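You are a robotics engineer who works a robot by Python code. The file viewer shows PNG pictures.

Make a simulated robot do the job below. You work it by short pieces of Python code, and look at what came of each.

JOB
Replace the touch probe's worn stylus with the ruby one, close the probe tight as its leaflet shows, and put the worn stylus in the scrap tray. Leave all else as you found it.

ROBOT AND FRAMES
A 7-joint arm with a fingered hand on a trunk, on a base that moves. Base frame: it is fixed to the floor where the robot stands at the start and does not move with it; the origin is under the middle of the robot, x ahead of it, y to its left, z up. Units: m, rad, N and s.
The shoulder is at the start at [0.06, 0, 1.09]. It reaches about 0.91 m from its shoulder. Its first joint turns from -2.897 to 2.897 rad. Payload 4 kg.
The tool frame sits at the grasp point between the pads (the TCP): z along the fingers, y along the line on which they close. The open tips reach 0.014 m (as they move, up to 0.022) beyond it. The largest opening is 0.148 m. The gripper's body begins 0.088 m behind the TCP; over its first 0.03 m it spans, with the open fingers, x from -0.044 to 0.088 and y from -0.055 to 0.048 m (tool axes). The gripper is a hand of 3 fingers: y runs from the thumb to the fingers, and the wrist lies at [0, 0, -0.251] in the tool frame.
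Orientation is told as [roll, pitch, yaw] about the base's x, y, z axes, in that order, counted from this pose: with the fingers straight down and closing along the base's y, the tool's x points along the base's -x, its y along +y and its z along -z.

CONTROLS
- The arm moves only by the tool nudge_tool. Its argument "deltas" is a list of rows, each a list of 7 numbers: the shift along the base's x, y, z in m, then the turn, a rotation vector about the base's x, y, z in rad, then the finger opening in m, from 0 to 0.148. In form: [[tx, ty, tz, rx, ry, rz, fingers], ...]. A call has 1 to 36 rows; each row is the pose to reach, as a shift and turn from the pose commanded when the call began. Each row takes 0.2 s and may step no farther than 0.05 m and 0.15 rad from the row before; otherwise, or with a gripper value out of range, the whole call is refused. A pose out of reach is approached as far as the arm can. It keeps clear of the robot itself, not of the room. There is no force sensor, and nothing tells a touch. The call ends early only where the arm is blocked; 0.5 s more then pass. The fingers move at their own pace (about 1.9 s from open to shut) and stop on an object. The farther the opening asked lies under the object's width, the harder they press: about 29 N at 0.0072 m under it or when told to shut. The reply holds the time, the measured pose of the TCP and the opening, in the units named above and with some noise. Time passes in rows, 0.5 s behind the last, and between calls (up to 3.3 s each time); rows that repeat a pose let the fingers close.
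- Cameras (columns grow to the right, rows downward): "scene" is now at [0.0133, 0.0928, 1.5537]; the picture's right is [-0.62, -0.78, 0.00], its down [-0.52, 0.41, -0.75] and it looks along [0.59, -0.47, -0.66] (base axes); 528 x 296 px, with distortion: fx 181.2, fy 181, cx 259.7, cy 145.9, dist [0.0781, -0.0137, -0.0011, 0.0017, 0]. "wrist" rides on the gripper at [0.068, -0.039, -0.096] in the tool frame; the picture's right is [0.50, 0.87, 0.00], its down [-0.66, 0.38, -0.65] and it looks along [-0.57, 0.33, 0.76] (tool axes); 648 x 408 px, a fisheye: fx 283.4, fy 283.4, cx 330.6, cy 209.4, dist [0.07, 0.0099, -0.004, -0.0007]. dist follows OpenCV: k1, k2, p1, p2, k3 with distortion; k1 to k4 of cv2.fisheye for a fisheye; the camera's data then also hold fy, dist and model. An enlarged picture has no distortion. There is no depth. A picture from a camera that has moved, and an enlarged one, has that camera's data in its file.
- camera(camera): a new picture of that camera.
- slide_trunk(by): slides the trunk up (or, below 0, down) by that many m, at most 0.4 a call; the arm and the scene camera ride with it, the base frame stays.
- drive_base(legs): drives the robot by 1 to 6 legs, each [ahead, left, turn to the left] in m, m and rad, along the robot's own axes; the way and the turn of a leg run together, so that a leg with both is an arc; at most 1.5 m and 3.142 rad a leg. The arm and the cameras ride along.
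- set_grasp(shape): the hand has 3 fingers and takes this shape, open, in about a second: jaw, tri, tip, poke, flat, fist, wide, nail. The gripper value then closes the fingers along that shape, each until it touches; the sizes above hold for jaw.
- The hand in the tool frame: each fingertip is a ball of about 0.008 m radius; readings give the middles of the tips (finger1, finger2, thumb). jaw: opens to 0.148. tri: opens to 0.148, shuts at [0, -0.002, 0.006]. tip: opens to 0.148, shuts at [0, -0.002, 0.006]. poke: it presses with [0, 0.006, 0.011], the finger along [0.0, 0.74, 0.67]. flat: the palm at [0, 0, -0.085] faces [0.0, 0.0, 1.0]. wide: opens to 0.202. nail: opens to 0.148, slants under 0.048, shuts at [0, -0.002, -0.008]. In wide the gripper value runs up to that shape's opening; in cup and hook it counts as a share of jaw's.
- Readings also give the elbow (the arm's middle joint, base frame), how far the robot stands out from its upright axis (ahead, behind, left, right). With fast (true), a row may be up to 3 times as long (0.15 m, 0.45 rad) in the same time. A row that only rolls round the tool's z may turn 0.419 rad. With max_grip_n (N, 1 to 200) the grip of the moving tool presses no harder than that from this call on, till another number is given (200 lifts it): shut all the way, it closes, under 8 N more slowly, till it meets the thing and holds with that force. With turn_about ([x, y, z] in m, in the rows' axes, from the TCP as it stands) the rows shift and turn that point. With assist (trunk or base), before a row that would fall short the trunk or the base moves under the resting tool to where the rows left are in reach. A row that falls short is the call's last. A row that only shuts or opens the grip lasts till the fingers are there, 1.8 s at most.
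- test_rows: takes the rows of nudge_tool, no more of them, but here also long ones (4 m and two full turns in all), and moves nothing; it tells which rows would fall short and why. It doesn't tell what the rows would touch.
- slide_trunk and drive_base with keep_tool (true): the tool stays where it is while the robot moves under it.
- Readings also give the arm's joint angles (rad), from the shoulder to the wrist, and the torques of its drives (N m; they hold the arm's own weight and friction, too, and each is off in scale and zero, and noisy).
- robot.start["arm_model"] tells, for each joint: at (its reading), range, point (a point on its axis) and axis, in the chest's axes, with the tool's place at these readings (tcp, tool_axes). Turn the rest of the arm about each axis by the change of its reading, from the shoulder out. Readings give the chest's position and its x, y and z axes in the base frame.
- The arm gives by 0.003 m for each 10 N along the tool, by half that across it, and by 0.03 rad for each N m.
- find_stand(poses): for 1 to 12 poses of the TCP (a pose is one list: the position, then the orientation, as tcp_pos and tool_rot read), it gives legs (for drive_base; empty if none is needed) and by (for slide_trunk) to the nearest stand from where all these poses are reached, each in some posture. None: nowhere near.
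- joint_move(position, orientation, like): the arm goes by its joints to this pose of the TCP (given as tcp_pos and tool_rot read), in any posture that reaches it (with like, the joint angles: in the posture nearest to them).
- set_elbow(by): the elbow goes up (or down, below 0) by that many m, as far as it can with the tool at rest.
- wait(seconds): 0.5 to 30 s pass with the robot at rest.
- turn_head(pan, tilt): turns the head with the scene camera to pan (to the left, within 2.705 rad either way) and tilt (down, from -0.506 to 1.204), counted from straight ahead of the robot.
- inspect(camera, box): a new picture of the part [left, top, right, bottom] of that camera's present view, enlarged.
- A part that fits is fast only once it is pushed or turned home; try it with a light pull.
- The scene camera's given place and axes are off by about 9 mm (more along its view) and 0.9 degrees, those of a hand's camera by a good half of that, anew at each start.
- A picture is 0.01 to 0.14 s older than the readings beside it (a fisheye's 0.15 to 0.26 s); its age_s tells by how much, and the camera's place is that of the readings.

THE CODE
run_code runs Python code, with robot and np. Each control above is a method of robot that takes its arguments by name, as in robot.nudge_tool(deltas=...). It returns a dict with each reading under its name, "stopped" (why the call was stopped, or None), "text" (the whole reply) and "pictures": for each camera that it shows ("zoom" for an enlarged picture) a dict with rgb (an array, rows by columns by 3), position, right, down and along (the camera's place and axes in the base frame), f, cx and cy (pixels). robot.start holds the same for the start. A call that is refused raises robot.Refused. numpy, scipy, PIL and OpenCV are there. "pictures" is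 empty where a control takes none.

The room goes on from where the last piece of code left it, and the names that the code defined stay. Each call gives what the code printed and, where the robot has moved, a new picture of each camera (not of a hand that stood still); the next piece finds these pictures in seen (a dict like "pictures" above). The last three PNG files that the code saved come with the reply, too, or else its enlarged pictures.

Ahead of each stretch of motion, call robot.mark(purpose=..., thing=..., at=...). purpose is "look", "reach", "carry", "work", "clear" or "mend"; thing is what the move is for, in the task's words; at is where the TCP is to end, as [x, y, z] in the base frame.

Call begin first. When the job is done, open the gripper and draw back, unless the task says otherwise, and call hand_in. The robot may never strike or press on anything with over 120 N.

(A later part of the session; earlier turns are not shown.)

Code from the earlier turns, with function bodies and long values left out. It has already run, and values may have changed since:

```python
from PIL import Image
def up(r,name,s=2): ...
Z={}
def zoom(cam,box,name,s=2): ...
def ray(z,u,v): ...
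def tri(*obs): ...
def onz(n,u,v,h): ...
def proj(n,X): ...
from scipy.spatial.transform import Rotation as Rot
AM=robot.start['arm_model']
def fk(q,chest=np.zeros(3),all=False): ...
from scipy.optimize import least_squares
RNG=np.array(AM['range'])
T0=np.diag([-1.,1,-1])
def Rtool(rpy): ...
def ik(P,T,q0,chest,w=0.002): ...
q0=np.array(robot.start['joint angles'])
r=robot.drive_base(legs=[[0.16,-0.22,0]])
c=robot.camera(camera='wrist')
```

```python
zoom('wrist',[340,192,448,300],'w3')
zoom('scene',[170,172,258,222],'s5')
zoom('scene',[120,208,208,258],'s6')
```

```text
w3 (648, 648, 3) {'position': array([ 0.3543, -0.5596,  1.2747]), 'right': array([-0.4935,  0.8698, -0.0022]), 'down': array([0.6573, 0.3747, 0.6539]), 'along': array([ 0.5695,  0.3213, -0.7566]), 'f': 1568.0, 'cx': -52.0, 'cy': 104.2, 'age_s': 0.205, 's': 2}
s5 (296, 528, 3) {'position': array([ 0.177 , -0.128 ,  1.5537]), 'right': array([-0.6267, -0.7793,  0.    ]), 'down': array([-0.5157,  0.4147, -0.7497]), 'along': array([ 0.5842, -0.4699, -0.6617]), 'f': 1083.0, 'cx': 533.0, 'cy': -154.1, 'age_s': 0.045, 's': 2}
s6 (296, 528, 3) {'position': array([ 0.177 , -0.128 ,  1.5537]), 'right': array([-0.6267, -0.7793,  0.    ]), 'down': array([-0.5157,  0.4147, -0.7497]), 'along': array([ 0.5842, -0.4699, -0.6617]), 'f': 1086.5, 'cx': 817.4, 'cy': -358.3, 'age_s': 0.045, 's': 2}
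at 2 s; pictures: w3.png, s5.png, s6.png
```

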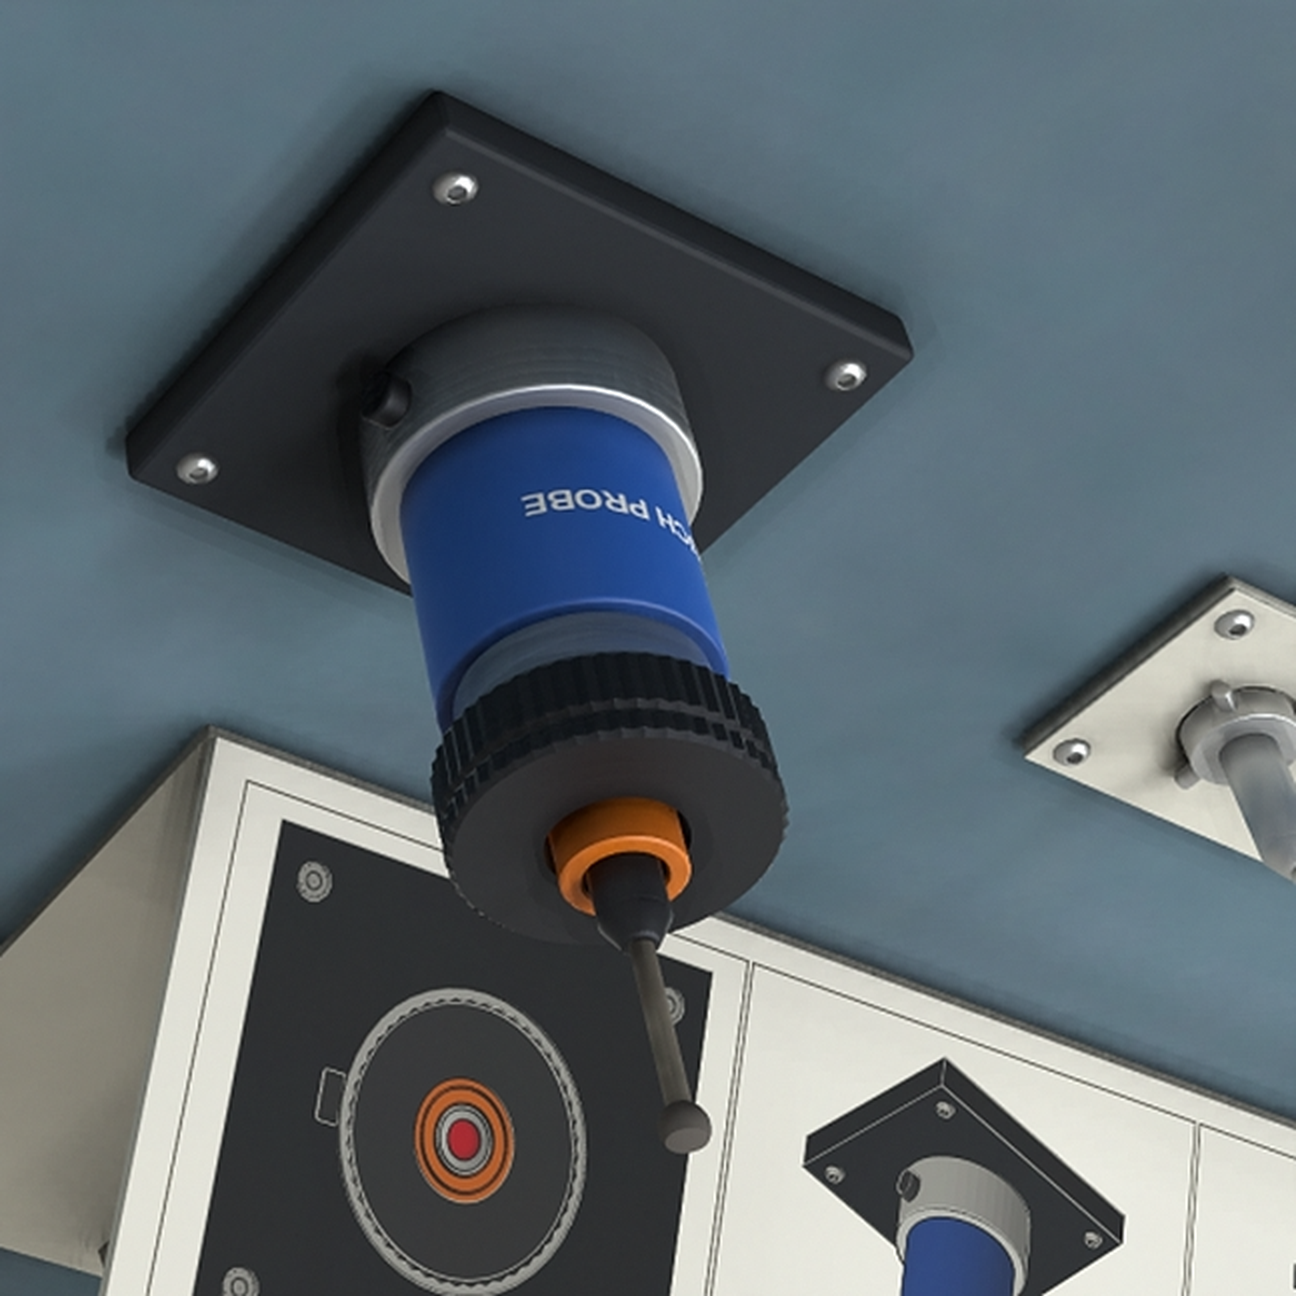

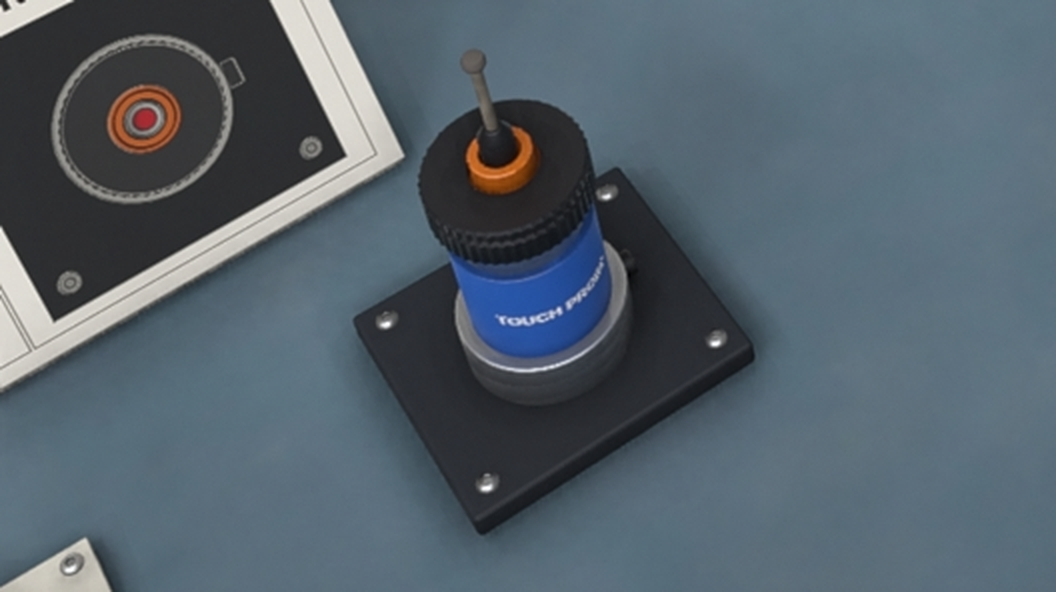

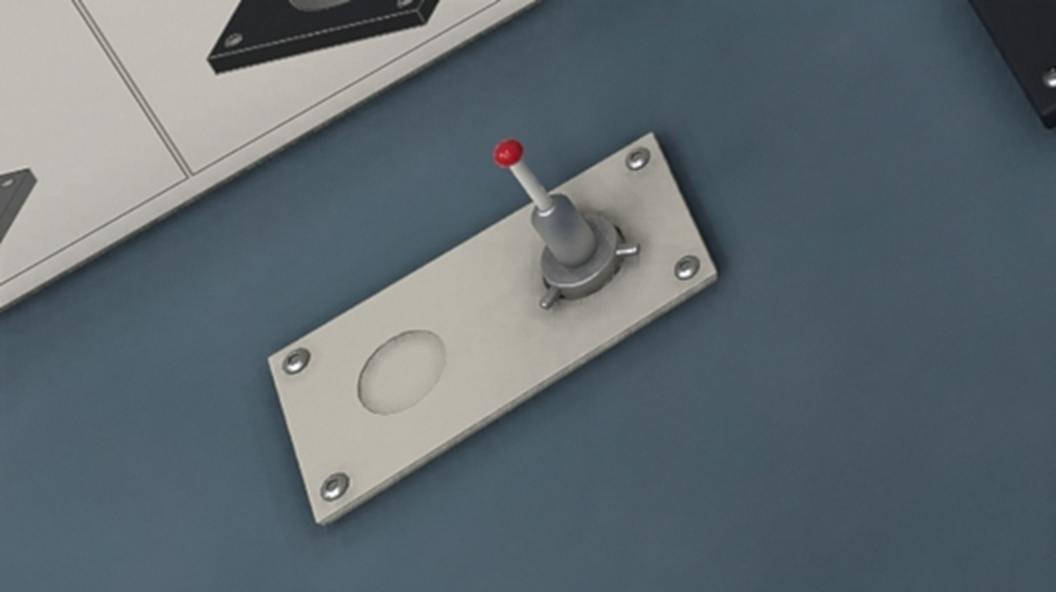

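```python
zoom('wrist',[160,210,268,318],'w4')
zoom('scene',[40,160,128,210],'s7')
zoom('scene',[190,112,278,162],'s8')
```

```text
w4 (648, 648, 3) {'position': array([ 0.3543, -0.5596,  1.2747]), 'right': array([-0.4935,  0.8698, -0.0022]), 'down': array([0.6573, 0.3747, 0.6539]), 'along': array([ 0.5695,  0.3213, -0.7566]), 'f': 1374.8, 'cx': 955.6, 'cy': 17.9, 'age_s': 0.205, 's': 2}
s7 (296, 528, 3) {'position': array([ 0.177 , -0.128 ,  1.5537]), 'right': array([-0.6267, -0.7793,  0.    ]), 'down': array([-0.5157,  0.4147, -0.7497]), 'along': array([ 0.5842, -0.4699, -0.6617]), 'f': 1106.0, 'cx': 1276.9, 'cy': -81.6, 'age_s': 0.045, 's': 2}
s8 (296, 528, 3) {'position': array([ 0.177 , -0.128 ,  1.5537]), 'right': array([-0.6267, -0.7793,  0.    ]), 'down': array([-0.5157,  0.4147, -0.7497]), 'along': array([ 0.5842, -0.4699, -0.6617]), 'f': 1074.4, 'cx': 414.6, 'cy': 200.5, 'age_s': 0.045, 's': 2}
at 2 s; pictures: w4.png, s7.png, s8.png
```

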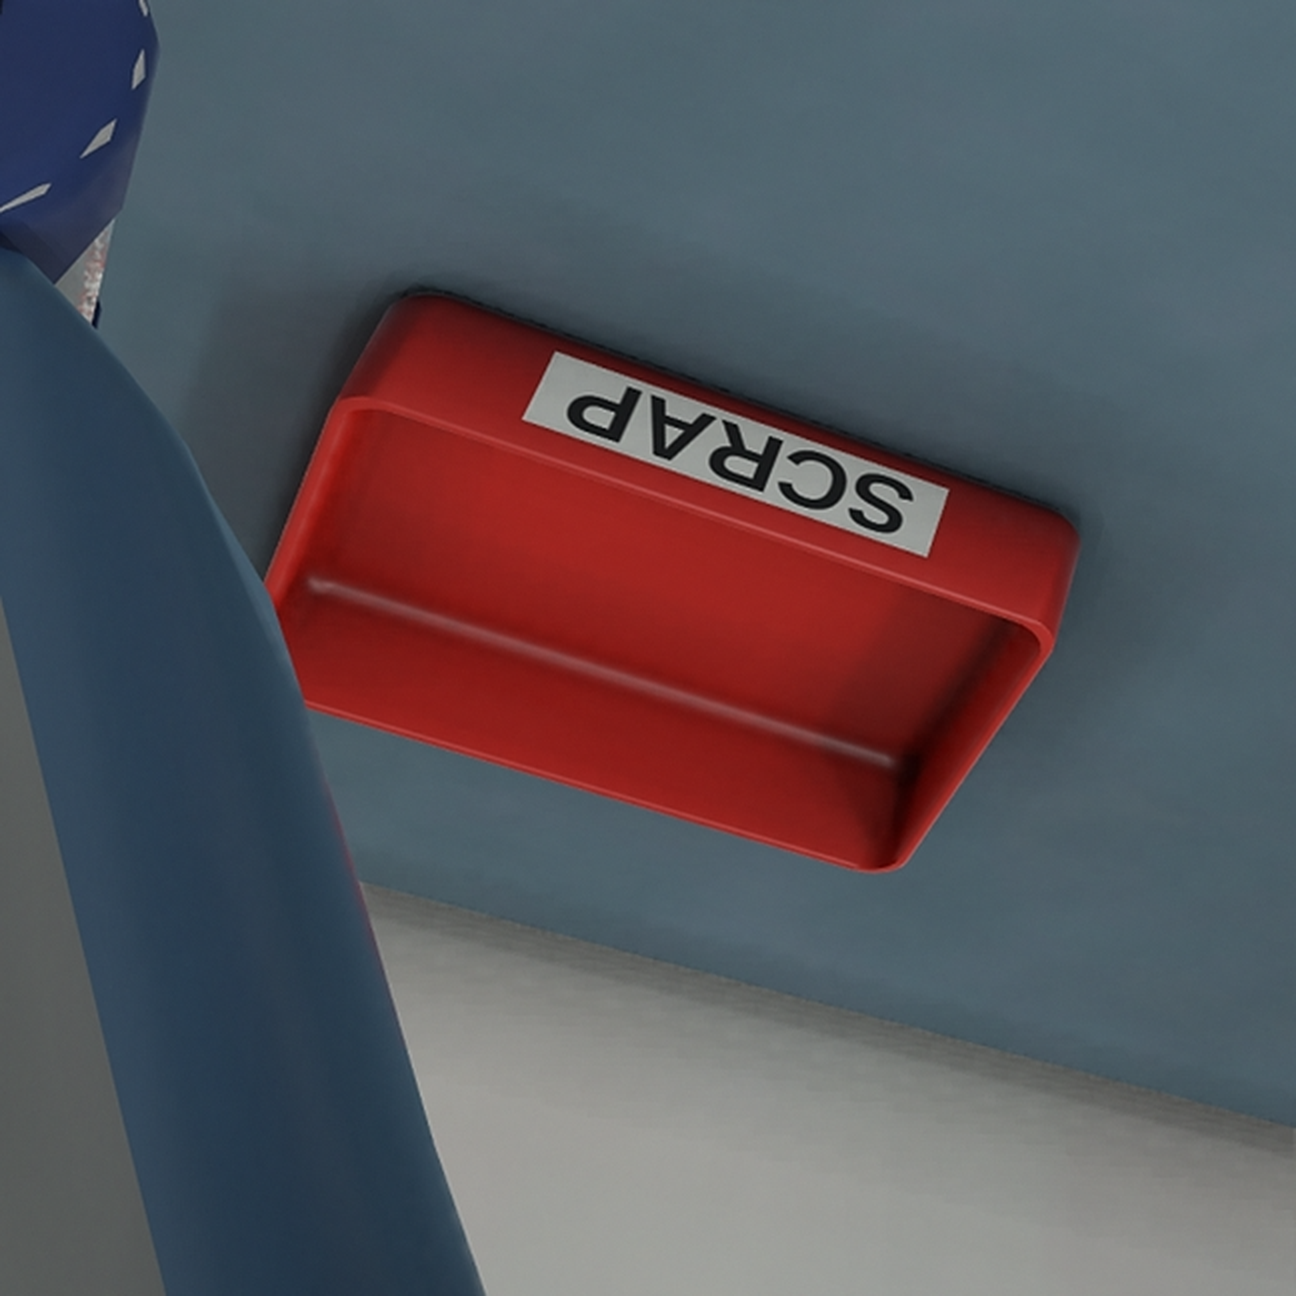

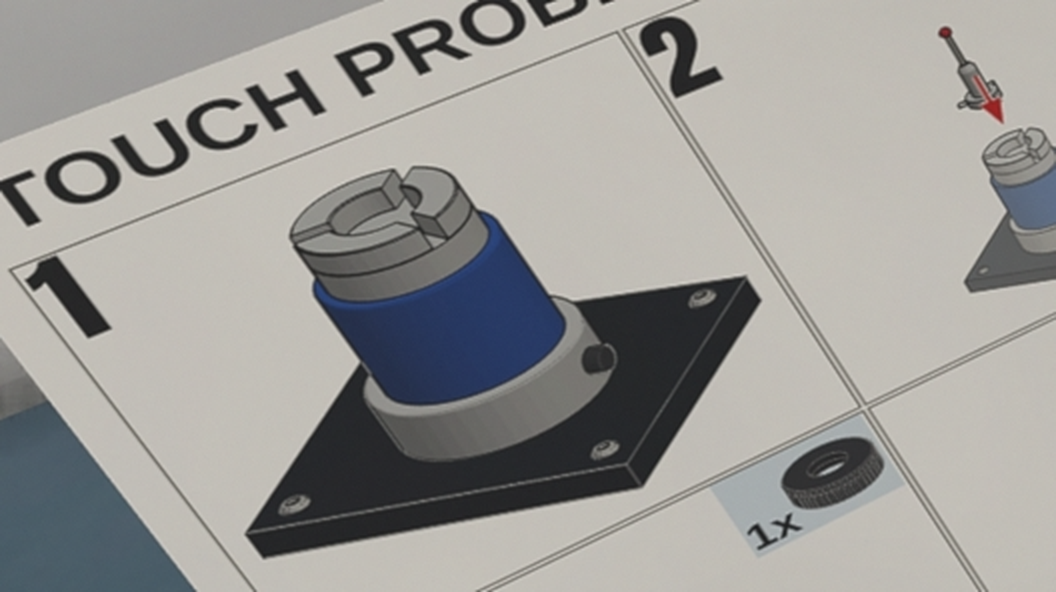

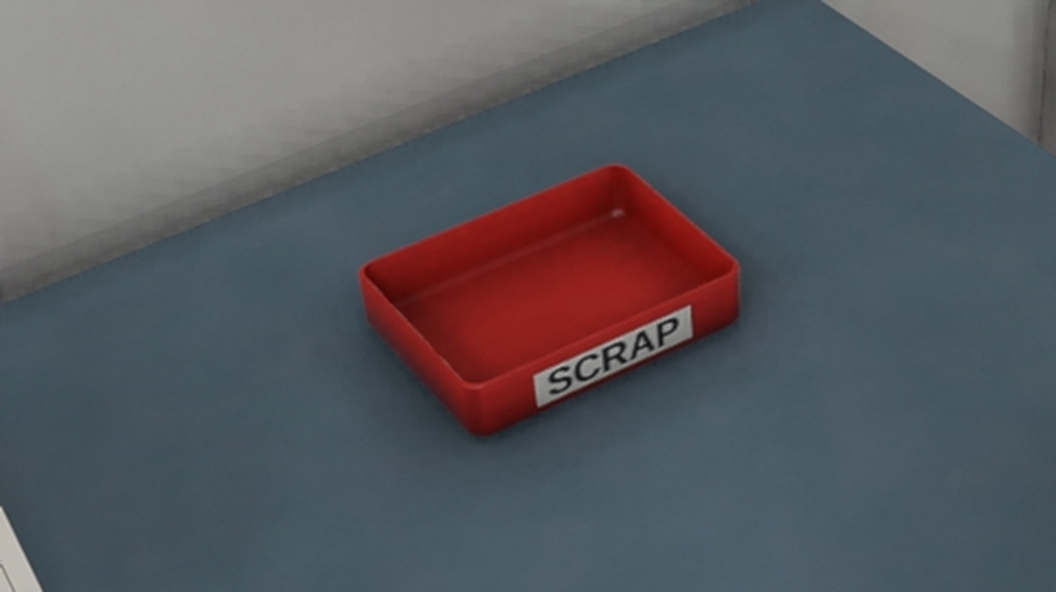

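```python
OBS=[('s0','A',686,424),('s0','B',856,336),('s0','C',594,323),('s0','T',696,64),('s0','E',417,542),('s0','F',368,476),('s0','R',303,421),
('w0','A',965,402),('w0','B',516,227),('w0','C',801,635),('w0','D',377,485),('w0','T',487,1141),
('w1','E',458,471),('w1','F',346,594),('w1','G',881,634),('w1','H',759,744),
('s2','G',380,411),('s2','H',336,337),
('w3','A',846,375),('w3','B',455,188),('w3','D',197,469),('w3','T',686,1127),('w3','E',1235,625),('w3','F',1072,752),
('s5','A',487,483),('s5','B',716,340),('s5','C',387,321),('s5','D',607,193),('s5','T',473,61),
('s6','E',686,267),('s6','F',637,158),('s6','G',335,486),('s6','H',296,361),('s6','R',509,152),
('w4','L1',554,352),('w4','L2',522,419),('w4','L3',949,489),('w4','L4',929,557),
('s8','L1',692,337),('s8','L2',691,305),('s8','L3',537,407),('s8','L4',533,375),
('s1','L1',657,372),('s1','L2',657,340),('s1','L3',529,420),('s1','L4',528,389)]
CAL={'s':np.zeros(6),'w':np.zeros(6)}
def campose(n,cal=None,dp=None):
    z=Z[n];c=(cal or CAL)[n[0]]
    R=np.array([z['right'],z['down'],z['along']]).T
    U,_,V=np.linalg.svd(R);R=U@V
    p=z['position']+R@c[:3];R=R@Rot.from_rotvec(c[3:]).as_matrix()
    if dp is not None: p=p+dp[:3];R=Rot.from_rotvec(dp[3:]).as_matrix()@R
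    return p,R
def proj(n,X,cal=None,dp=None):
    z=Z[n];p,R=campose(n,cal,dp);q=(np.array(X)-p)@R;s=z['s']
    return np.stack([(z['cx']+z['f']*q[...,0]/q[...,2]+0.5)*s-0.5,(z['cy']+z['f']*q[...,1]/q[...,2]+0.5)*s-0.5],-1)
def ray(n,u,v):
    z=Z[n];p,R=campose(n);s=z['s'];u=(u+0.5)/s-0.5; v=(v+0.5)/s-0.5
    d=R@np.array([(u-z['cx'])/z['f'],(v-z['cy'])/z['f'],1]);return p,d/np.linalg.norm(d)
def tri(*obs):
    A=np.zeros((3,3));b=np.zeros(3);R=[ray(n,u,v) for n,u,v in obs]
    for p,d in R:
        M=np.eye(3)-np.outer(d,d);A+=M;b+=M@p
    X=np.linalg.solve(A,b)
    return X.round(4),[round(float(np.linalg.norm(np.cross(X-p,d))),4) for p,d in R]
def onz(n,u,v,h):
    p,d=ray(n,u,v);return (p+d*(h-p[2])/d[2]).round(4)
def pkey(n): return (n[0],)+tuple(np.round(Z[n]['position'],4))
def BA(sp=0.0004,sr=0.001,verbose=True):
    global PTS,DP
    names=sorted({o[1] for o in OBS if sum(1 for k in OBS if k[1]==o[1])>1})
    O=[o for o in OBS if o[1] in names]
    keys=sorted({pkey(o[0]) for o in O})
    X0=np.array([tri(*[(o[0],o[2],o[3]) for o in O if o[1]==k])[0] for k in names])
    def un(x): return {'s':x[:6],'w':x[6:12]},x[12:12+3*len(names)].reshape(-1,3),x[12+3*len(names):].reshape(-1,6)
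    def res(x):
        cal,X,D=un(x);r=[]
        for n,k,u,v in O:
            sig=max(1.5,0.00015*Z[n]['f']*Z[n]['s']/np.linalg.norm(X[names.index(k)]-Z[n]['position']))
            r+=list((proj(n,X[names.index(k)],cal,D[keys.index(pkey(n))])-[u,v])/sig)
        r+=list(cal['s']/[.005,.005,.008,.01,.01,.01])+list(cal['w']/[.003,.003,.004,.006,.006,.006])
        r+=list((D/[sp,sp,sp,sr,sr,sr]).ravel())
        for grp in ('ABCD','EFGH'):
            zs=[X[names.index(k)][2] for k in grp];r+=list((zs-np.mean(zs))/0.0002)
        return np.array(r)
    s=least_squares(res,np.r_[CAL['s'],CAL['w'],X0.ravel(),np.zeros(6*len(keys))],x_scale=0.001)
    cal,X,D=un(s.x);CAL.update(cal);PTS=dict(zip(names,X));DP=dict(zip(keys,D))
    sd=np.sqrt(np.diag(np.linalg.inv(s.jac.T@s.jac)))
    if verbose:
        print('cost',s.cost,len(O));print({k:v.round(4) for k,v in cal.items()},sd[6:12].round(4))
        for i,k in enumerate(names):print(k,X[i].round(4),sd[12+3*i:15+3*i].round(4))
        rr=s.fun[:2*len(O)].reshape(-1,2)
        print([(o[:2],e.round(1).tolist()) for o,e in zip(O,rr) if np.linalg.norm(e)>2])
        print('dp',[(k,(d*1000).round(1).tolist()) for k,d in DP.items()])
        print('centre',np.mean([PTS[k] for k in 'ABCD'],0).round(4))
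BA()
print('cap top',tri(('s0',707,163),('w0',562,858),('w3',614,840),('s5',503,167)))
print('orange top',tri(('s0',705,152),('w0',551,895),('w3',626,877),('s5',499,150)))
```

```text
cost 10.758498664472045 46
{'s': array([-0.006 ,  0.0012,  0.0124,  0.0064, -0.0063,  0.0075]), 'w': array([ 0.0002, -0.0008, -0.0047,  0.0039,  0.0089,  0.0066])} [0.0027 0.0027 0.0034 0.0039 0.003  0.0024]
A [ 0.6111 -0.2073  0.8593] [0.0037 0.0034 0.0037]
B [ 0.6094 -0.2975  0.8593] [0.0036 0.0033 0.0037]
C [ 0.6915 -0.2088  0.8593] [0.0039 0.0035 0.0037]
D [ 0.69   -0.2989  0.8593] [0.0038 0.0034 0.0037]
E [ 0.6306 -0.0857  0.8526] [0.0038 0.0034 0.0039]
F [ 0.6769 -0.0865  0.8526] [0.0039 0.0035 0.0039]
G [0.6324 0.0203 0.8526] [0.0039 0.0036 0.0039]
H [0.6788 0.0196 0.8526] [0.004  0.0036 0.0039]
L1 [ 0.8929 -0.5976  0.8548] [0.0049 0.0036 0.0045]
L2 [ 0.8913 -0.5973  0.876 ] [0.0049 0.0036 0.0044]
L3 [ 0.8967 -0.5069  0.8549] [0.0046 0.0036 0.0044]
L4 [ 0.8955 -0.5066  0.8759] [0.0046 0.0036 0.0043]
R [ 0.6534 -0.0614  0.9233] [0.0039 0.0034 0.0042]
T [ 0.6485 -0.2532  1.0116] [0.0034 0.0032 0.0036]
[]
dp [(('s', np.float64(0.0133), np.float64(0.0928), np.float64(1.5537)), [-0.0, -0.0, -0.1, -0.1, 0.4, 0.1]), (('s', np.float64(0.177), np.float64(-0.128), np.float64(1.5537)), [0.1, 0.0, 0.0, 0.1, -0.5, -0.1]), (('w', np.float64(0.1945), np.float64(-0.3368), np.float64(1.2743)), [-0.0, 0.0, -0.1, -0.1, 0.4, 0.3]), (('w', np.float64(0.3543), np.float64(-0.5596), np.float64(1.2747)), [0.0, -0.0, 0.1, 0.3, -0.2, -0.3])]
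centre [ 0.6505 -0.2531  0.8593]
cap top (array([ 0.6492, -0.2534,  0.9577]), [0.0011, 0.0003, 0.0005, 0.0009])
orange top (array([ 0.6492, -0.2533,  0.9652]), [0.0003, 0.0002, 0.0004, 0.0002])
at 2 s; pictures: none, as the robot has not moved
```

```python
CH=np.array([0.1631,-0.2208,1.0898]);RCH=Rot.from_rotvec([0,0,-0.0075]).as_matrix()
def FK(q):
    P,T,pts=fk(q,np.zeros(3),True);return RCH@P+CH,RCH@T,[RCH@p+CH for p in pts]
def IK(P,T,q0,ey=None,q7=None):
    def res(q):
        p,t,pts=FK(q)
        r=np.r_[p-P,0.2*(Rot.from_matrix(t@T.T).as_rotvec() if q7 is None else t[:,2]-T[:,2]),0.001*(q-q0)[:6]]
        if ey is not None:r=np.r_[r,0.1*(pts[3][1]-ey)]
        if q7 is not None:r=np.r_[r,q[6]-q7]
        return r
    s=least_squares(res,np.clip(q0,RNG[:,0]+1e-3,RNG[:,1]-1e-3),bounds=(RNG[:,0],RNG[:,1]))
    return s.x,np.linalg.norm(res(s.x)[:6])
def rpy(T): return Rot.from_matrix(T@T0).as_euler('xyz')
qs=np.array(r['joint angles']);cam=np.array([0.177,-0.128,1.554])
def los(q,X):
    _,_,p=FK(q);d=(X-cam)/np.linalg.norm(X-cam)
    return min(np.linalg.norm(np.cross(a+(b-a)*t-cam,d)) for a,b in [(p[1],p[3]),(p[3],p[5])] for t in np.linspace(0,1,11))
for ey in (-0.25,-0.32,-0.38,-0.42):
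  for z in (1.06,0.95):
    q,e=IK(np.array([0.6495,-0.253,z]),T0,qs,ey,2.8);P,T,p=FK(q)
    print(ey,z,q.round(2),round(e,4),rpy(T).round(3),p[3].round(3),round(los(q,np.array([0.65,-0.253,0.95])),3))
qa,e=IK(np.array([0.6495,-0.253,1.06]),T0,qs,-0.36,2.8)
for t in np.linspace(0,1,9):
    P,T,p=FK(qs+(qa-qs)*t);print(P.round(3),T[:,2].round(2))
```

```text
-0.25 1.06 [ 0.28  0.25  0.26  1.74 -0.07  1.16  2.8 ] 0.0 [ 0.    -0.     1.899] [ 0.339 -0.246  1.407] 0.074
-0.25 0.95 [ 0.19  0.39  0.15  1.91 -0.08  0.85  2.8 ] 0.0 [ 0.    -0.     1.903] [ 0.383 -0.248  1.387] 0.067
-0.32 1.06 [ 0.88  0.4   1.04  1.74 -0.37  1.21  2.8 ] 0.0 [ 0.   -0.    2.16] [ 0.341 -0.317  1.392] 0.126
-0.32 0.95 [ 0.68  0.5   0.76  1.91 -0.43  0.91  2.8 ] 0.0 [ 0.    -0.     2.204] [ 0.381 -0.318  1.373] 0.117
-0.38 1.06 [ 1.05  0.62  1.39  1.74 -0.63  1.33  2.8 ] 0.0 [ 0.    -0.     2.378] [ 0.353 -0.378  1.36 ] 0.161
-0.38 0.95 [ 0.91  0.68  1.12  1.91 -0.72  1.03  2.8 ] 0.0 [ 0.    -0.     2.435] [ 0.385 -0.378  1.343] 0.144
-0.42 1.06 [ 1.07  0.8   1.57  1.74 -0.81  1.45  2.8 ] 0.0 [ 0.    -0.     2.525] [ 0.369 -0.418  1.324] 0.179
-0.42 0.95 [ 0.99  0.84  1.31  1.91 -0.9   1.16  2.8 ] 0.0 [-0.    -0.     2.573] [ 0.391 -0.418  1.309] 0.146
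[ 0.423 -0.52   1.178] [ 0. -0. -1.]
[ 0.458 -0.492  1.208] [-0.02 -0.17 -0.98]
[ 0.499 -0.46   1.212] [-0.06 -0.3  -0.95]
[ 0.54  -0.429  1.19 ] [-0.1  -0.38 -0.92]
[ 0.575 -0.398  1.151] [-0.13 -0.4  -0.91]
[ 0.602 -0.366  1.104] [-0.15 -0.37 -0.92]
[ 0.622 -0.329  1.065] [-0.14 -0.29 -0.95]
[ 0.636 -0.29   1.047] [-0.09 -0.16 -0.98]
[ 0.65  -0.253  1.06 ] [-0.  0. -1.]
at 2 s; pictures: none, as the robot has not moved
```

```python
LOG=[]
def show(r):
    global last
    last=r;LOG.append(r)
    print({k:r[k] for k in ['stopped','clock','tcp_pos','tool_rot','opening','fingertips','joint angles','joint torques'] if k in r})
qa,e=IK(np.array([0.6495,-0.253,1.06]),T0,qs,-0.33,2.75);yaw=rpy(FK(qa)[1])[2];print(qa,yaw)
robot.mark(purpose='reach',thing='touch probe cap',at=[0.6495,-0.253,0.949])
r=robot.joint_move(position=[0.6495,-0.253,1.06],orientation=[0,0,float(yaw)],like=qa.tolist());show(r);print(r['text'])
CP=np.array([0.6495,-0.253,1.06]);CR=Rtool([0,0,yaw]);CG=0.148
```

```text
[ 0.92581755  0.43463522  1.11092184  1.74127653 -0.41257893  1.2260928
  2.75      ] 2.2469093008733187
{'stopped': None, 'clock': 7.1, 'tcp_pos': [0.6487, -0.2517, 1.0602], 'tool_rot': [-0.002, 0.002, 2.246], 'opening': 0.1476, 'fingertips': [[0.0707, 0.0407, 0.0055], [-0.0711, 0.041, 0.0057], [0.0005, -0.0816, 0.0066]], 'joint angles': [0.885, 0.396, 1.038, 1.744, -0.365, 1.208, 2.71], 'joint torques': [0.35, -9.32, 2.76, -6.3, -0.02, -0.15, -0.03]}
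clock: 7.1
tcp_pos: [0.6487, -0.2517, 1.0602]
tool_rot: [-0.002, 0.002, 2.246]
opening: 0.1476
shape: jaw
fingertips: [[0.0707, 0.0407, 0.0055], [-0.0711, 0.041, 0.0057], [0.0005, -0.0816, 0.0066]]
joint angles: [0.885, 0.396, 1.038, 1.744, -0.365, 1.208, 2.71]
joint torques: [0.35, -9.32, 2.76, -6.3, -0.02, -0.15, -0.03]
elbow: [0.3363, -0.3171, 1.395]
trunk travel left (down, up): [-0.525, 0.065]
robot x, y, heading: [0.1604, -0.2224, -0.012]
stands out: [0.589, 0.324, 0.33, 0.298]
chest position: [0.163, -0.2204, 1.0895]
chest axes: [[1.0, -0.0075, 0.0], [0.0075, 1.0, -0.0002], [0.0, 0.0002, 1.0]]
head pan, tilt: [-0.67, 0.723]
at 7 s; pictures: scene, wrist
```

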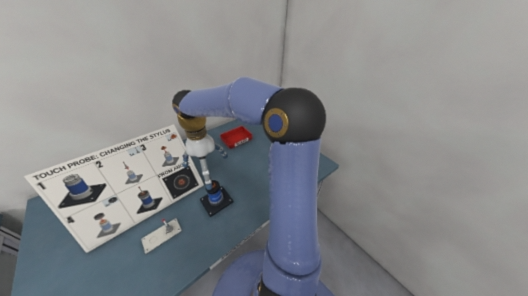

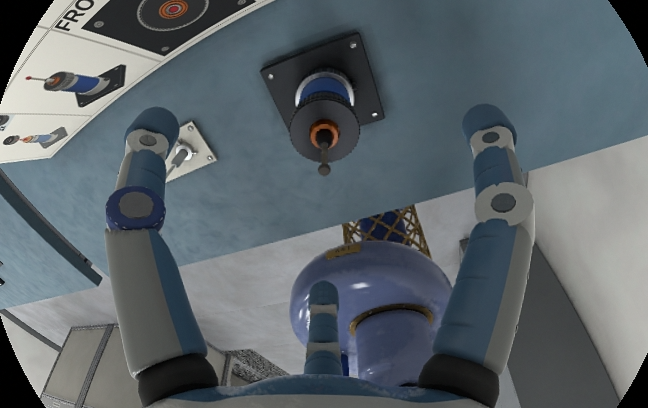

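```python
zoom('wrist',[245,25,405,185],'w5')
zoom('wrist',[130,100,238,208],'w6')
```

```text
w5 (648, 648, 3) {'position': array([ 0.7217, -0.2813,  1.1563]), 'right': array([-3.646e-01, -9.312e-01, -4.000e-04]), 'down': array([-0.7065,  0.2763,  0.6515]), 'along': array([-0.6066,  0.2378, -0.7587]), 'f': 972.1, 'cx': 347.1, 'cy': 731.7, 'age_s': 0.21, 's': 2}
w6 (648, 648, 3) {'position': array([ 0.7217, -0.2813,  1.1563]), 'right': array([-3.646e-01, -9.312e-01, -4.000e-04]), 'down': array([-0.7065,  0.2763,  0.6515]), 'along': array([-0.6066,  0.2378, -0.7587]), 'f': 1249.3, 'cx': 1067.6, 'cy': 618.0, 'age_s': 0.21, 's': 2}
at 7 s; pictures: w5.png, w6.png
```

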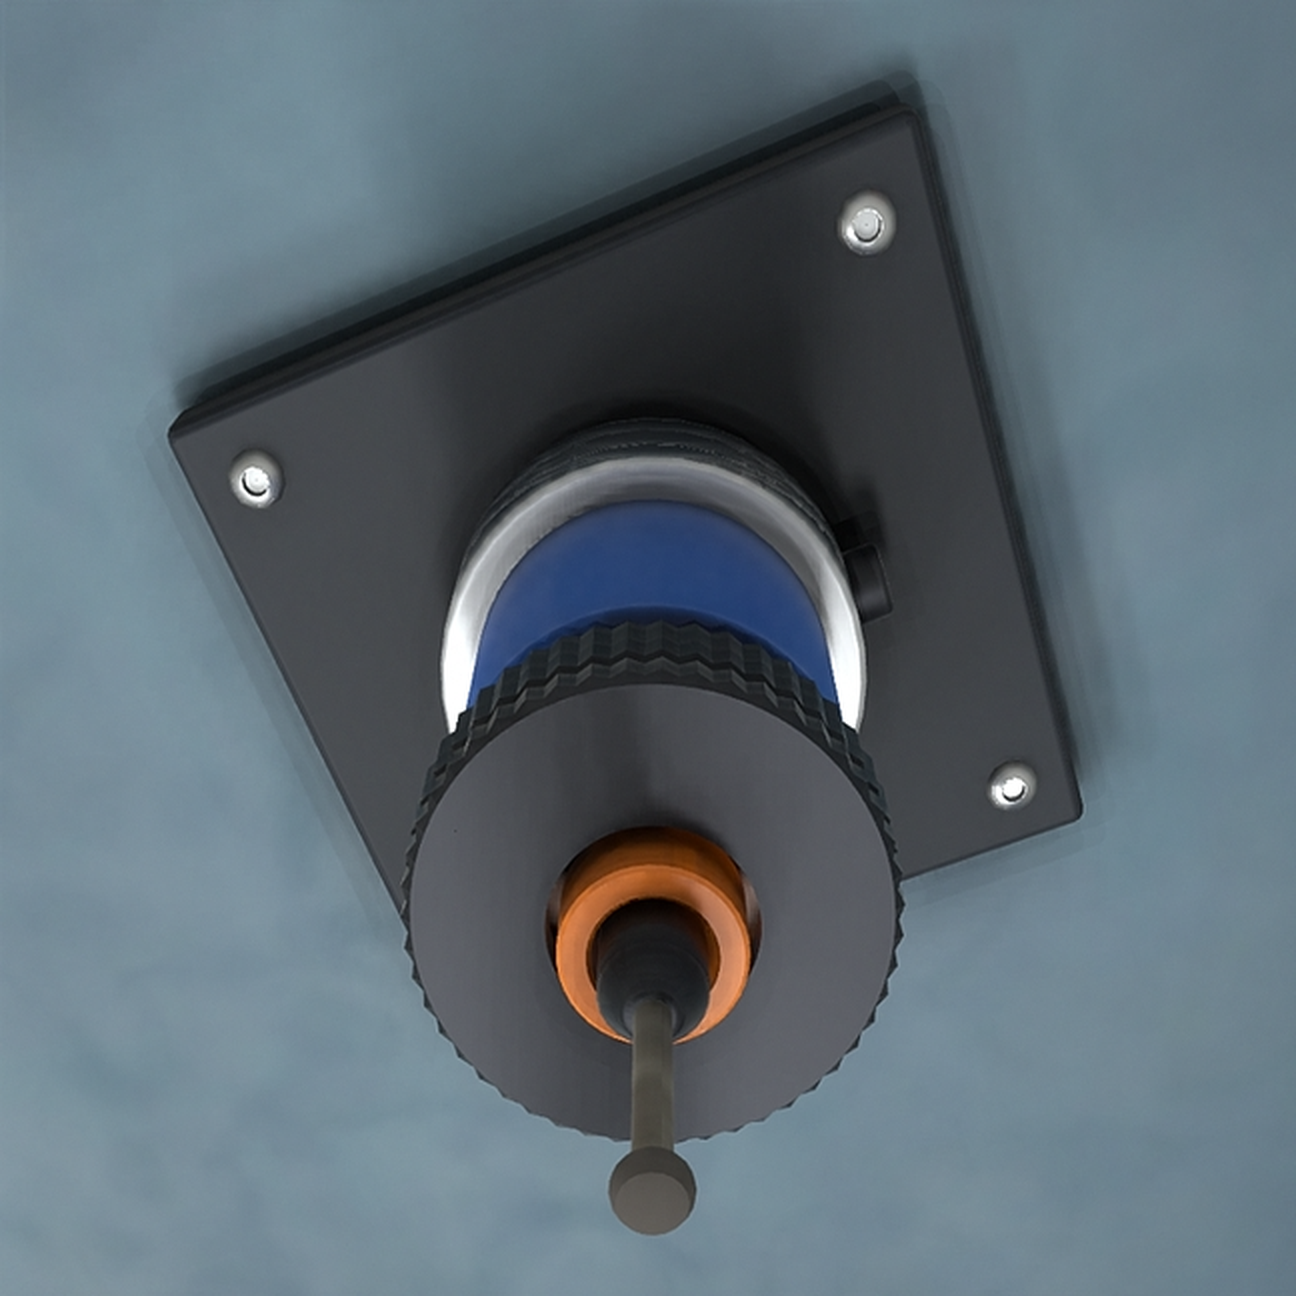

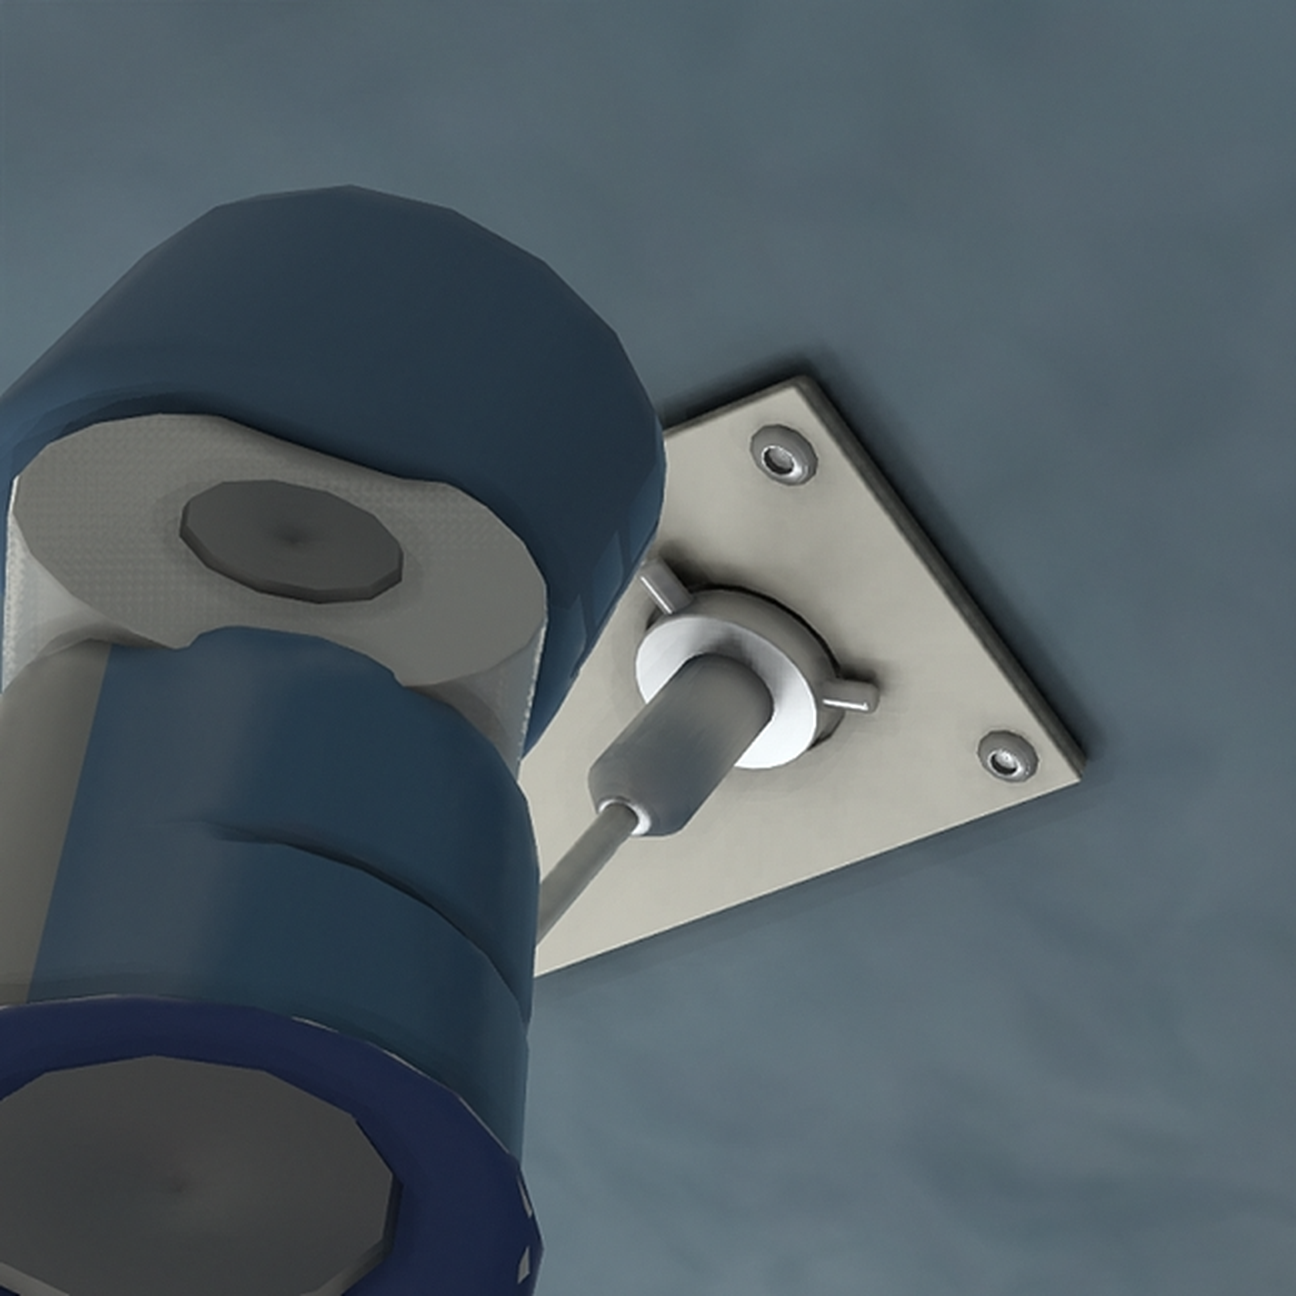

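```python
OBS+=[('w5','C',257,479),('w5','D',867,223),('w5','B',1014,785),('w5','T',652,1190),('w6','F',784,455),('w6','E',1007,756)]
BA()
print('cap top',tri(('w0',562,858),('w3',614,840),('s5',503,167),('w5',654,926)))
from PIL import ImageDraw
def circ(c,r,n=90): 
    t=np.linspace(0,2*np.pi,n);return np.c_[c[0]+r*np.cos(t),c[1]+r*np.sin(t),np.full(n,c[2])]
def overlay(n,curves,name=None):
    im=Image.open(n+'.png').convert('RGB');d=ImageDraw.Draw(im)
    for c in curves:
        uv=proj(n,c,dp=DP.get(pkey(n)))
        for p in uv:d.ellipse([p[0]-1.3,p[1]-1.3,p[0]+1.3,p[1]+1.3],fill=(0,255,0))
    im.save(name or 'ov_'+n+'.png')
def fitcirc(obs,c0,r0,fixz=None,fixr=None):
    def res(x):
        o=[]
        for n,u,v in obs:
            p,d=ray(n,u,v);X=p+d*(x[2]-p[2])/d[2];o.append(np.hypot(*(X[:2]-x[:2]))-x[3])
        if fixz is not None:o.append(10*(x[2]-fixz))
        if fixr is not None:o.append(10*(x[3]-fixr))
        return o
    s=least_squares(res,np.r_[c0,r0],x_scale=.001);return s.x.round(4),np.round(np.std(s.fun),5)
print('cap',fitcirc([('w5',412,925),('w5',895,925),('w5',654,684),('w5',654,1136),('w5',470,770),('w5',830,760),('w5',480,1070),('w5',830,1070),
 ('w0',400,840),('w0',728,880),('w0',560,762),('w0',640,950),('w0',440,910),('w3',444,850),('w3',782,820),('w3',620,734),('w3',560,941),('w3',740,896)],[.65,-.253,.958],.027))
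print('orange',fitcirc([('w5',557,955),('w5',750,955),('w5',654,864),('w5',620,1038),('w5',690,1038),('w0',487,885),('w0',617,903),('w0',555,857),('w3',560,883),('w3',692,870),('w3',625,836)],[.65,-.253,.965],.011))
```

```text
cost 17.709302757091507 52
{'s': array([-0.0055,  0.0023,  0.0074,  0.0027, -0.0024,  0.0049]), 'w': array([ 0.0035, -0.0035, -0.0084,  0.0077,  0.0122,  0.0071])} [0.0009 0.0021 0.0024 0.0014 0.002  0.0021]
A [ 0.6026 -0.2062  0.8599] [0.0006 0.0007 0.0032]
B [ 0.6009 -0.2963  0.8599] [0.0006 0.0006 0.0032]
C [ 0.6826 -0.2079  0.8599] [0.0007 0.0008 0.0032]
D [ 0.6807 -0.2978  0.86  ] [0.0007 0.0007 0.0032]
E [ 0.6225 -0.0845  0.8526] [0.0007 0.0008 0.0032]
F [ 0.6684 -0.0854  0.8527] [0.0008 0.0009 0.0032]
G [0.6242 0.0213 0.8527] [0.001  0.001  0.0032]
H [0.6703 0.0204 0.8526] [0.0011 0.0011 0.0032]
L1 [ 0.8823 -0.5955  0.8554] [0.0027 0.0015 0.0038]
L2 [ 0.8809 -0.5952  0.8765] [0.0027 0.0014 0.0037]
L3 [ 0.8866 -0.5053  0.855 ] [0.0023 0.0013 0.0036]
L4 [ 0.8855 -0.5049  0.8759] [0.0023 0.0013 0.0035]
R [ 0.6454 -0.0604  0.9233] [0.0017 0.0009 0.0036]
T [ 0.6412 -0.252   1.0114] [0.0006 0.0006 0.0031]
[]
dp [(('s', np.float64(0.0133), np.float64(0.0928), np.float64(1.5537)), [0.0, 0.0, -0.0, -0.1, 0.1, 0.0]), (('s', np.float64(0.177), np.float64(-0.128), np.float64(1.5537)), [0.0, 0.0, 0.0, 0.1, -0.1, -0.1]), (('w', np.float64(0.1945), np.float64(-0.3368), np.float64(1.2743)), [-0.1, -0.1, 0.1, -0.1, -0.0, -0.2]), (('w', np.float64(0.3543), np.float64(-0.5596), np.float64(1.2747)), [0.0, 0.1, -0.0, 0.5, 0.2, -0.7]), (('w', np.float64(0.7217), np.float64(-0.2813), np.float64(1.1563)), [0.0, -0.0, -0.1, -0.1, -0.2, 0.9])]
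centre [ 0.6417 -0.2521  0.8599]
cap top (array([ 0.6415, -0.2519,  0.9572]), [0.0004, 0.0005, 0.0002, 0.0002])
cap (array([ 0.6413, -0.2519,  0.9578,  0.0269]), np.float64(0.00069))
orange (array([ 0.6413, -0.2518,  0.9647,  0.0105]), np.float64(0.00018))
at 7 s; pictures: none, as the robot has not moved
```

```python
def toolpose(r): return np.array(r['tcp_pos']),Rtool(r['tool_rot'])
def ball(n,X,rad):
    p,_=campose(n);d=X-p;d/=np.linalg.norm(d);a=np.cross(d,[0.3,0.5,0.8]);a/=np.linalg.norm(a);b=np.cross(d,a)
    t=np.linspace(0,2*np.pi,50)[:,None];return X+rad*(a*np.cos(t)+b*np.sin(t))
def tips(r):
    P,T=toolpose(r);return [P+T@np.array(f) for f in r['fingertips']]
import io,contextlib
def qz(*a,**k):
    with contextlib.redirect_stdout(io.StringIO()): return zoom(*a,**k)
qz('wrist',[100,80,208,188],'w7',1);qz('wrist',[436,80,544,188],'w8',1);qz('wrist',[270,260,378,368],'w9',1);qz('scene',[160,135,248,200],'s9')
ims=[]
for n in ('w7','w8','w9','s9'):
    overlay(n,[ball(n,X,0.008) for X in tips(last)]);ims.append(Image.open('ov_'+n+'.png'))
W=Image.new('RGB',(648*3,648));[W.paste(i,(648*k,0)) for k,i in enumerate(ims[:3])];W.save('tips.png');ims[3].save('tips_s.png')
```

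```text
at 7 s; pictures: ov_s9.png, tips.png, tips_s.png
```

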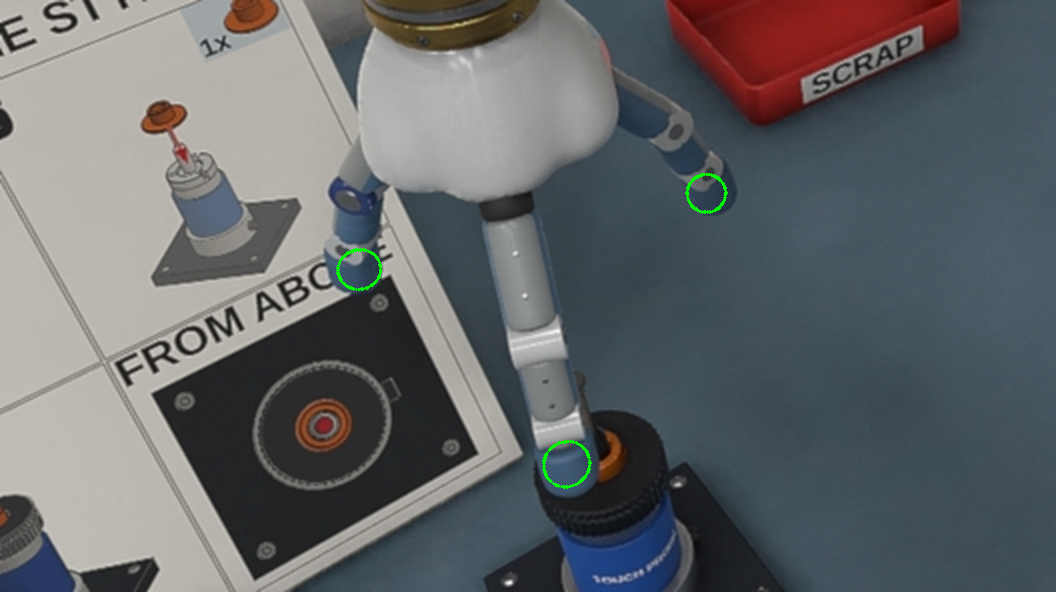

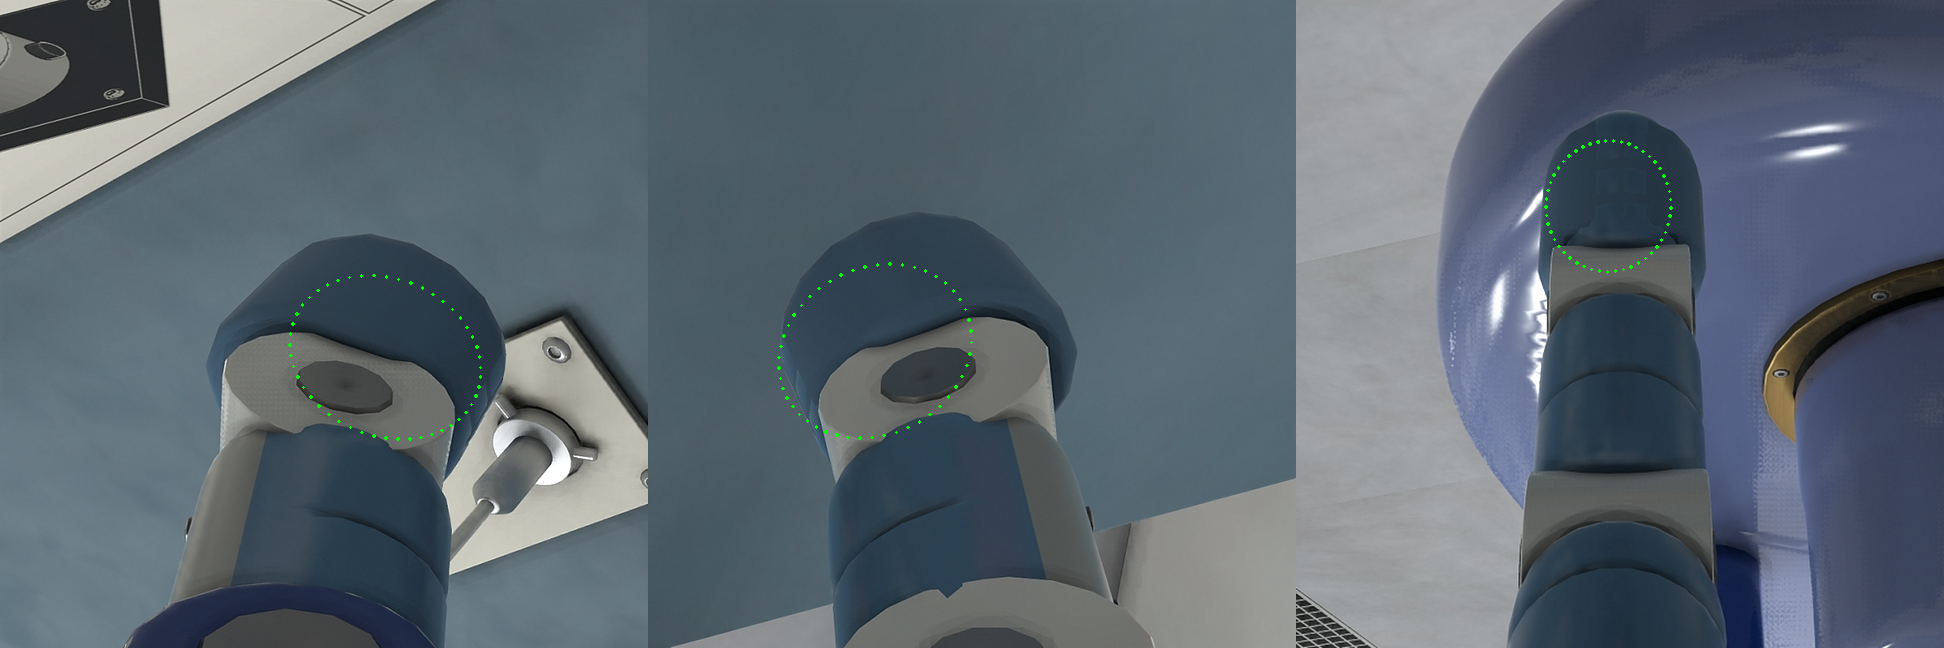

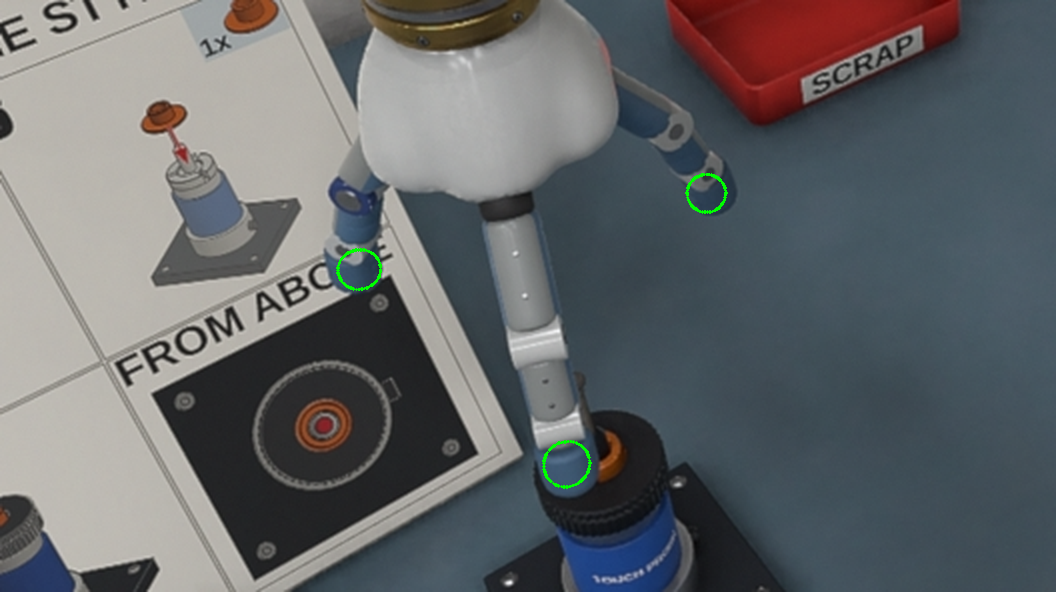

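```python
AX=np.array([0.6413,-0.2519])
def oncyl(n,u,v,c,r):
    p,d=ray(n,u,v);o=p[:2]-c[:2];a=d[:2]@d[:2];b=o@d[:2];k=o@o-r*r
    t=(-b-np.sqrt(max(b*b-a*k,0)))/a;return (p+t*d).round(4)
print('cap bottom',oncyl('w3',615,652,AX,.0275),oncyl('w5',654,620,AX,.0275),'blue top',oncyl('w3',600,600,AX,.025))
def rows_to(wps,step=0.04,rstep=0.14,minrows=1):
    """wps: list of (pos,R,grip[,nrows]); returns rows relative to the commanded pose"""
    rows=[];p0,R0,g0=CP,CR,CG
    for w in wps:
        p,R,g=np.array(w[0],float),w[1],w[2]
        rv=Rot.from_matrix(R@R0.T).as_rotvec()
        n=max(minrows,int(np.ceil(np.linalg.norm(p-p0)/step-1e-9)),int(np.ceil(np.linalg.norm(rv)/rstep-1e-9)),w[3] if len(w)>3 else 1)
        for i in range(1,n+1):
            Ri=Rot.from_rotvec(rv*i/n).as_matrix()@R0
            rows.append(list(p0+(p-p0)*i/n-CP)+list(Rot.from_matrix(Ri@CR.T).as_rotvec())+[g])
        p0,R0,g0=p,R,g
    return [[float(x) for x in r] for r in rows],(p0,R0,g0)
def go(wps,step=0.04,rstep=0.14,**kw):
    global CP,CR,CG
    rows,end=rows_to(wps,step,rstep)
    r=robot.nudge_tool(deltas=rows,**kw);CP,CR,CG=end;show(r)
    print('rows',len(rows),'err mm',((np.array(r['tcp_pos'])-CP)*1000).round(1),'rot',Rot.from_matrix(Rtool(r['tool_rot'])@CR.T).as_rotvec().round(3))
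    if r['stopped']:print(r['text'])
    return r
def Ry(y): return Rtool([0,0,y])
YAW=yaw
r=go([([*AX,1.02],CR,0.072,2),([*AX,0.975],CR,0.072,2),([*AX,0.954],CR,0.072,2)])
```

```text
cap bottom [ 0.6182 -0.2668  0.9411] [ 0.6668 -0.2622  0.9406] blue top [ 0.6202 -0.2652  0.9275]
{'stopped': None, 'clock': 8.8, 'tcp_pos': [0.6401, -0.2521, 0.9535], 'tool_rot': [0.0, 0.0, 2.249], 'opening': 0.0748, 'fingertips': [[0.0363, 0.0212, 0.0065], [-0.0375, 0.0216, 0.006], [0.0002, -0.0486, 0.0059]], 'joint angles': [0.77, 0.508, 0.881, 1.936, -0.489, 0.927, 2.81], 'joint torques': [0.29, -11.48, 3.01, -5.6, -0.03, -0.14, -0.02]}
rows 6 err mm [-1.2 -0.2 -0.5] rot [0.    0.    0.002]
at 9 s; pictures: scene, wrist
```

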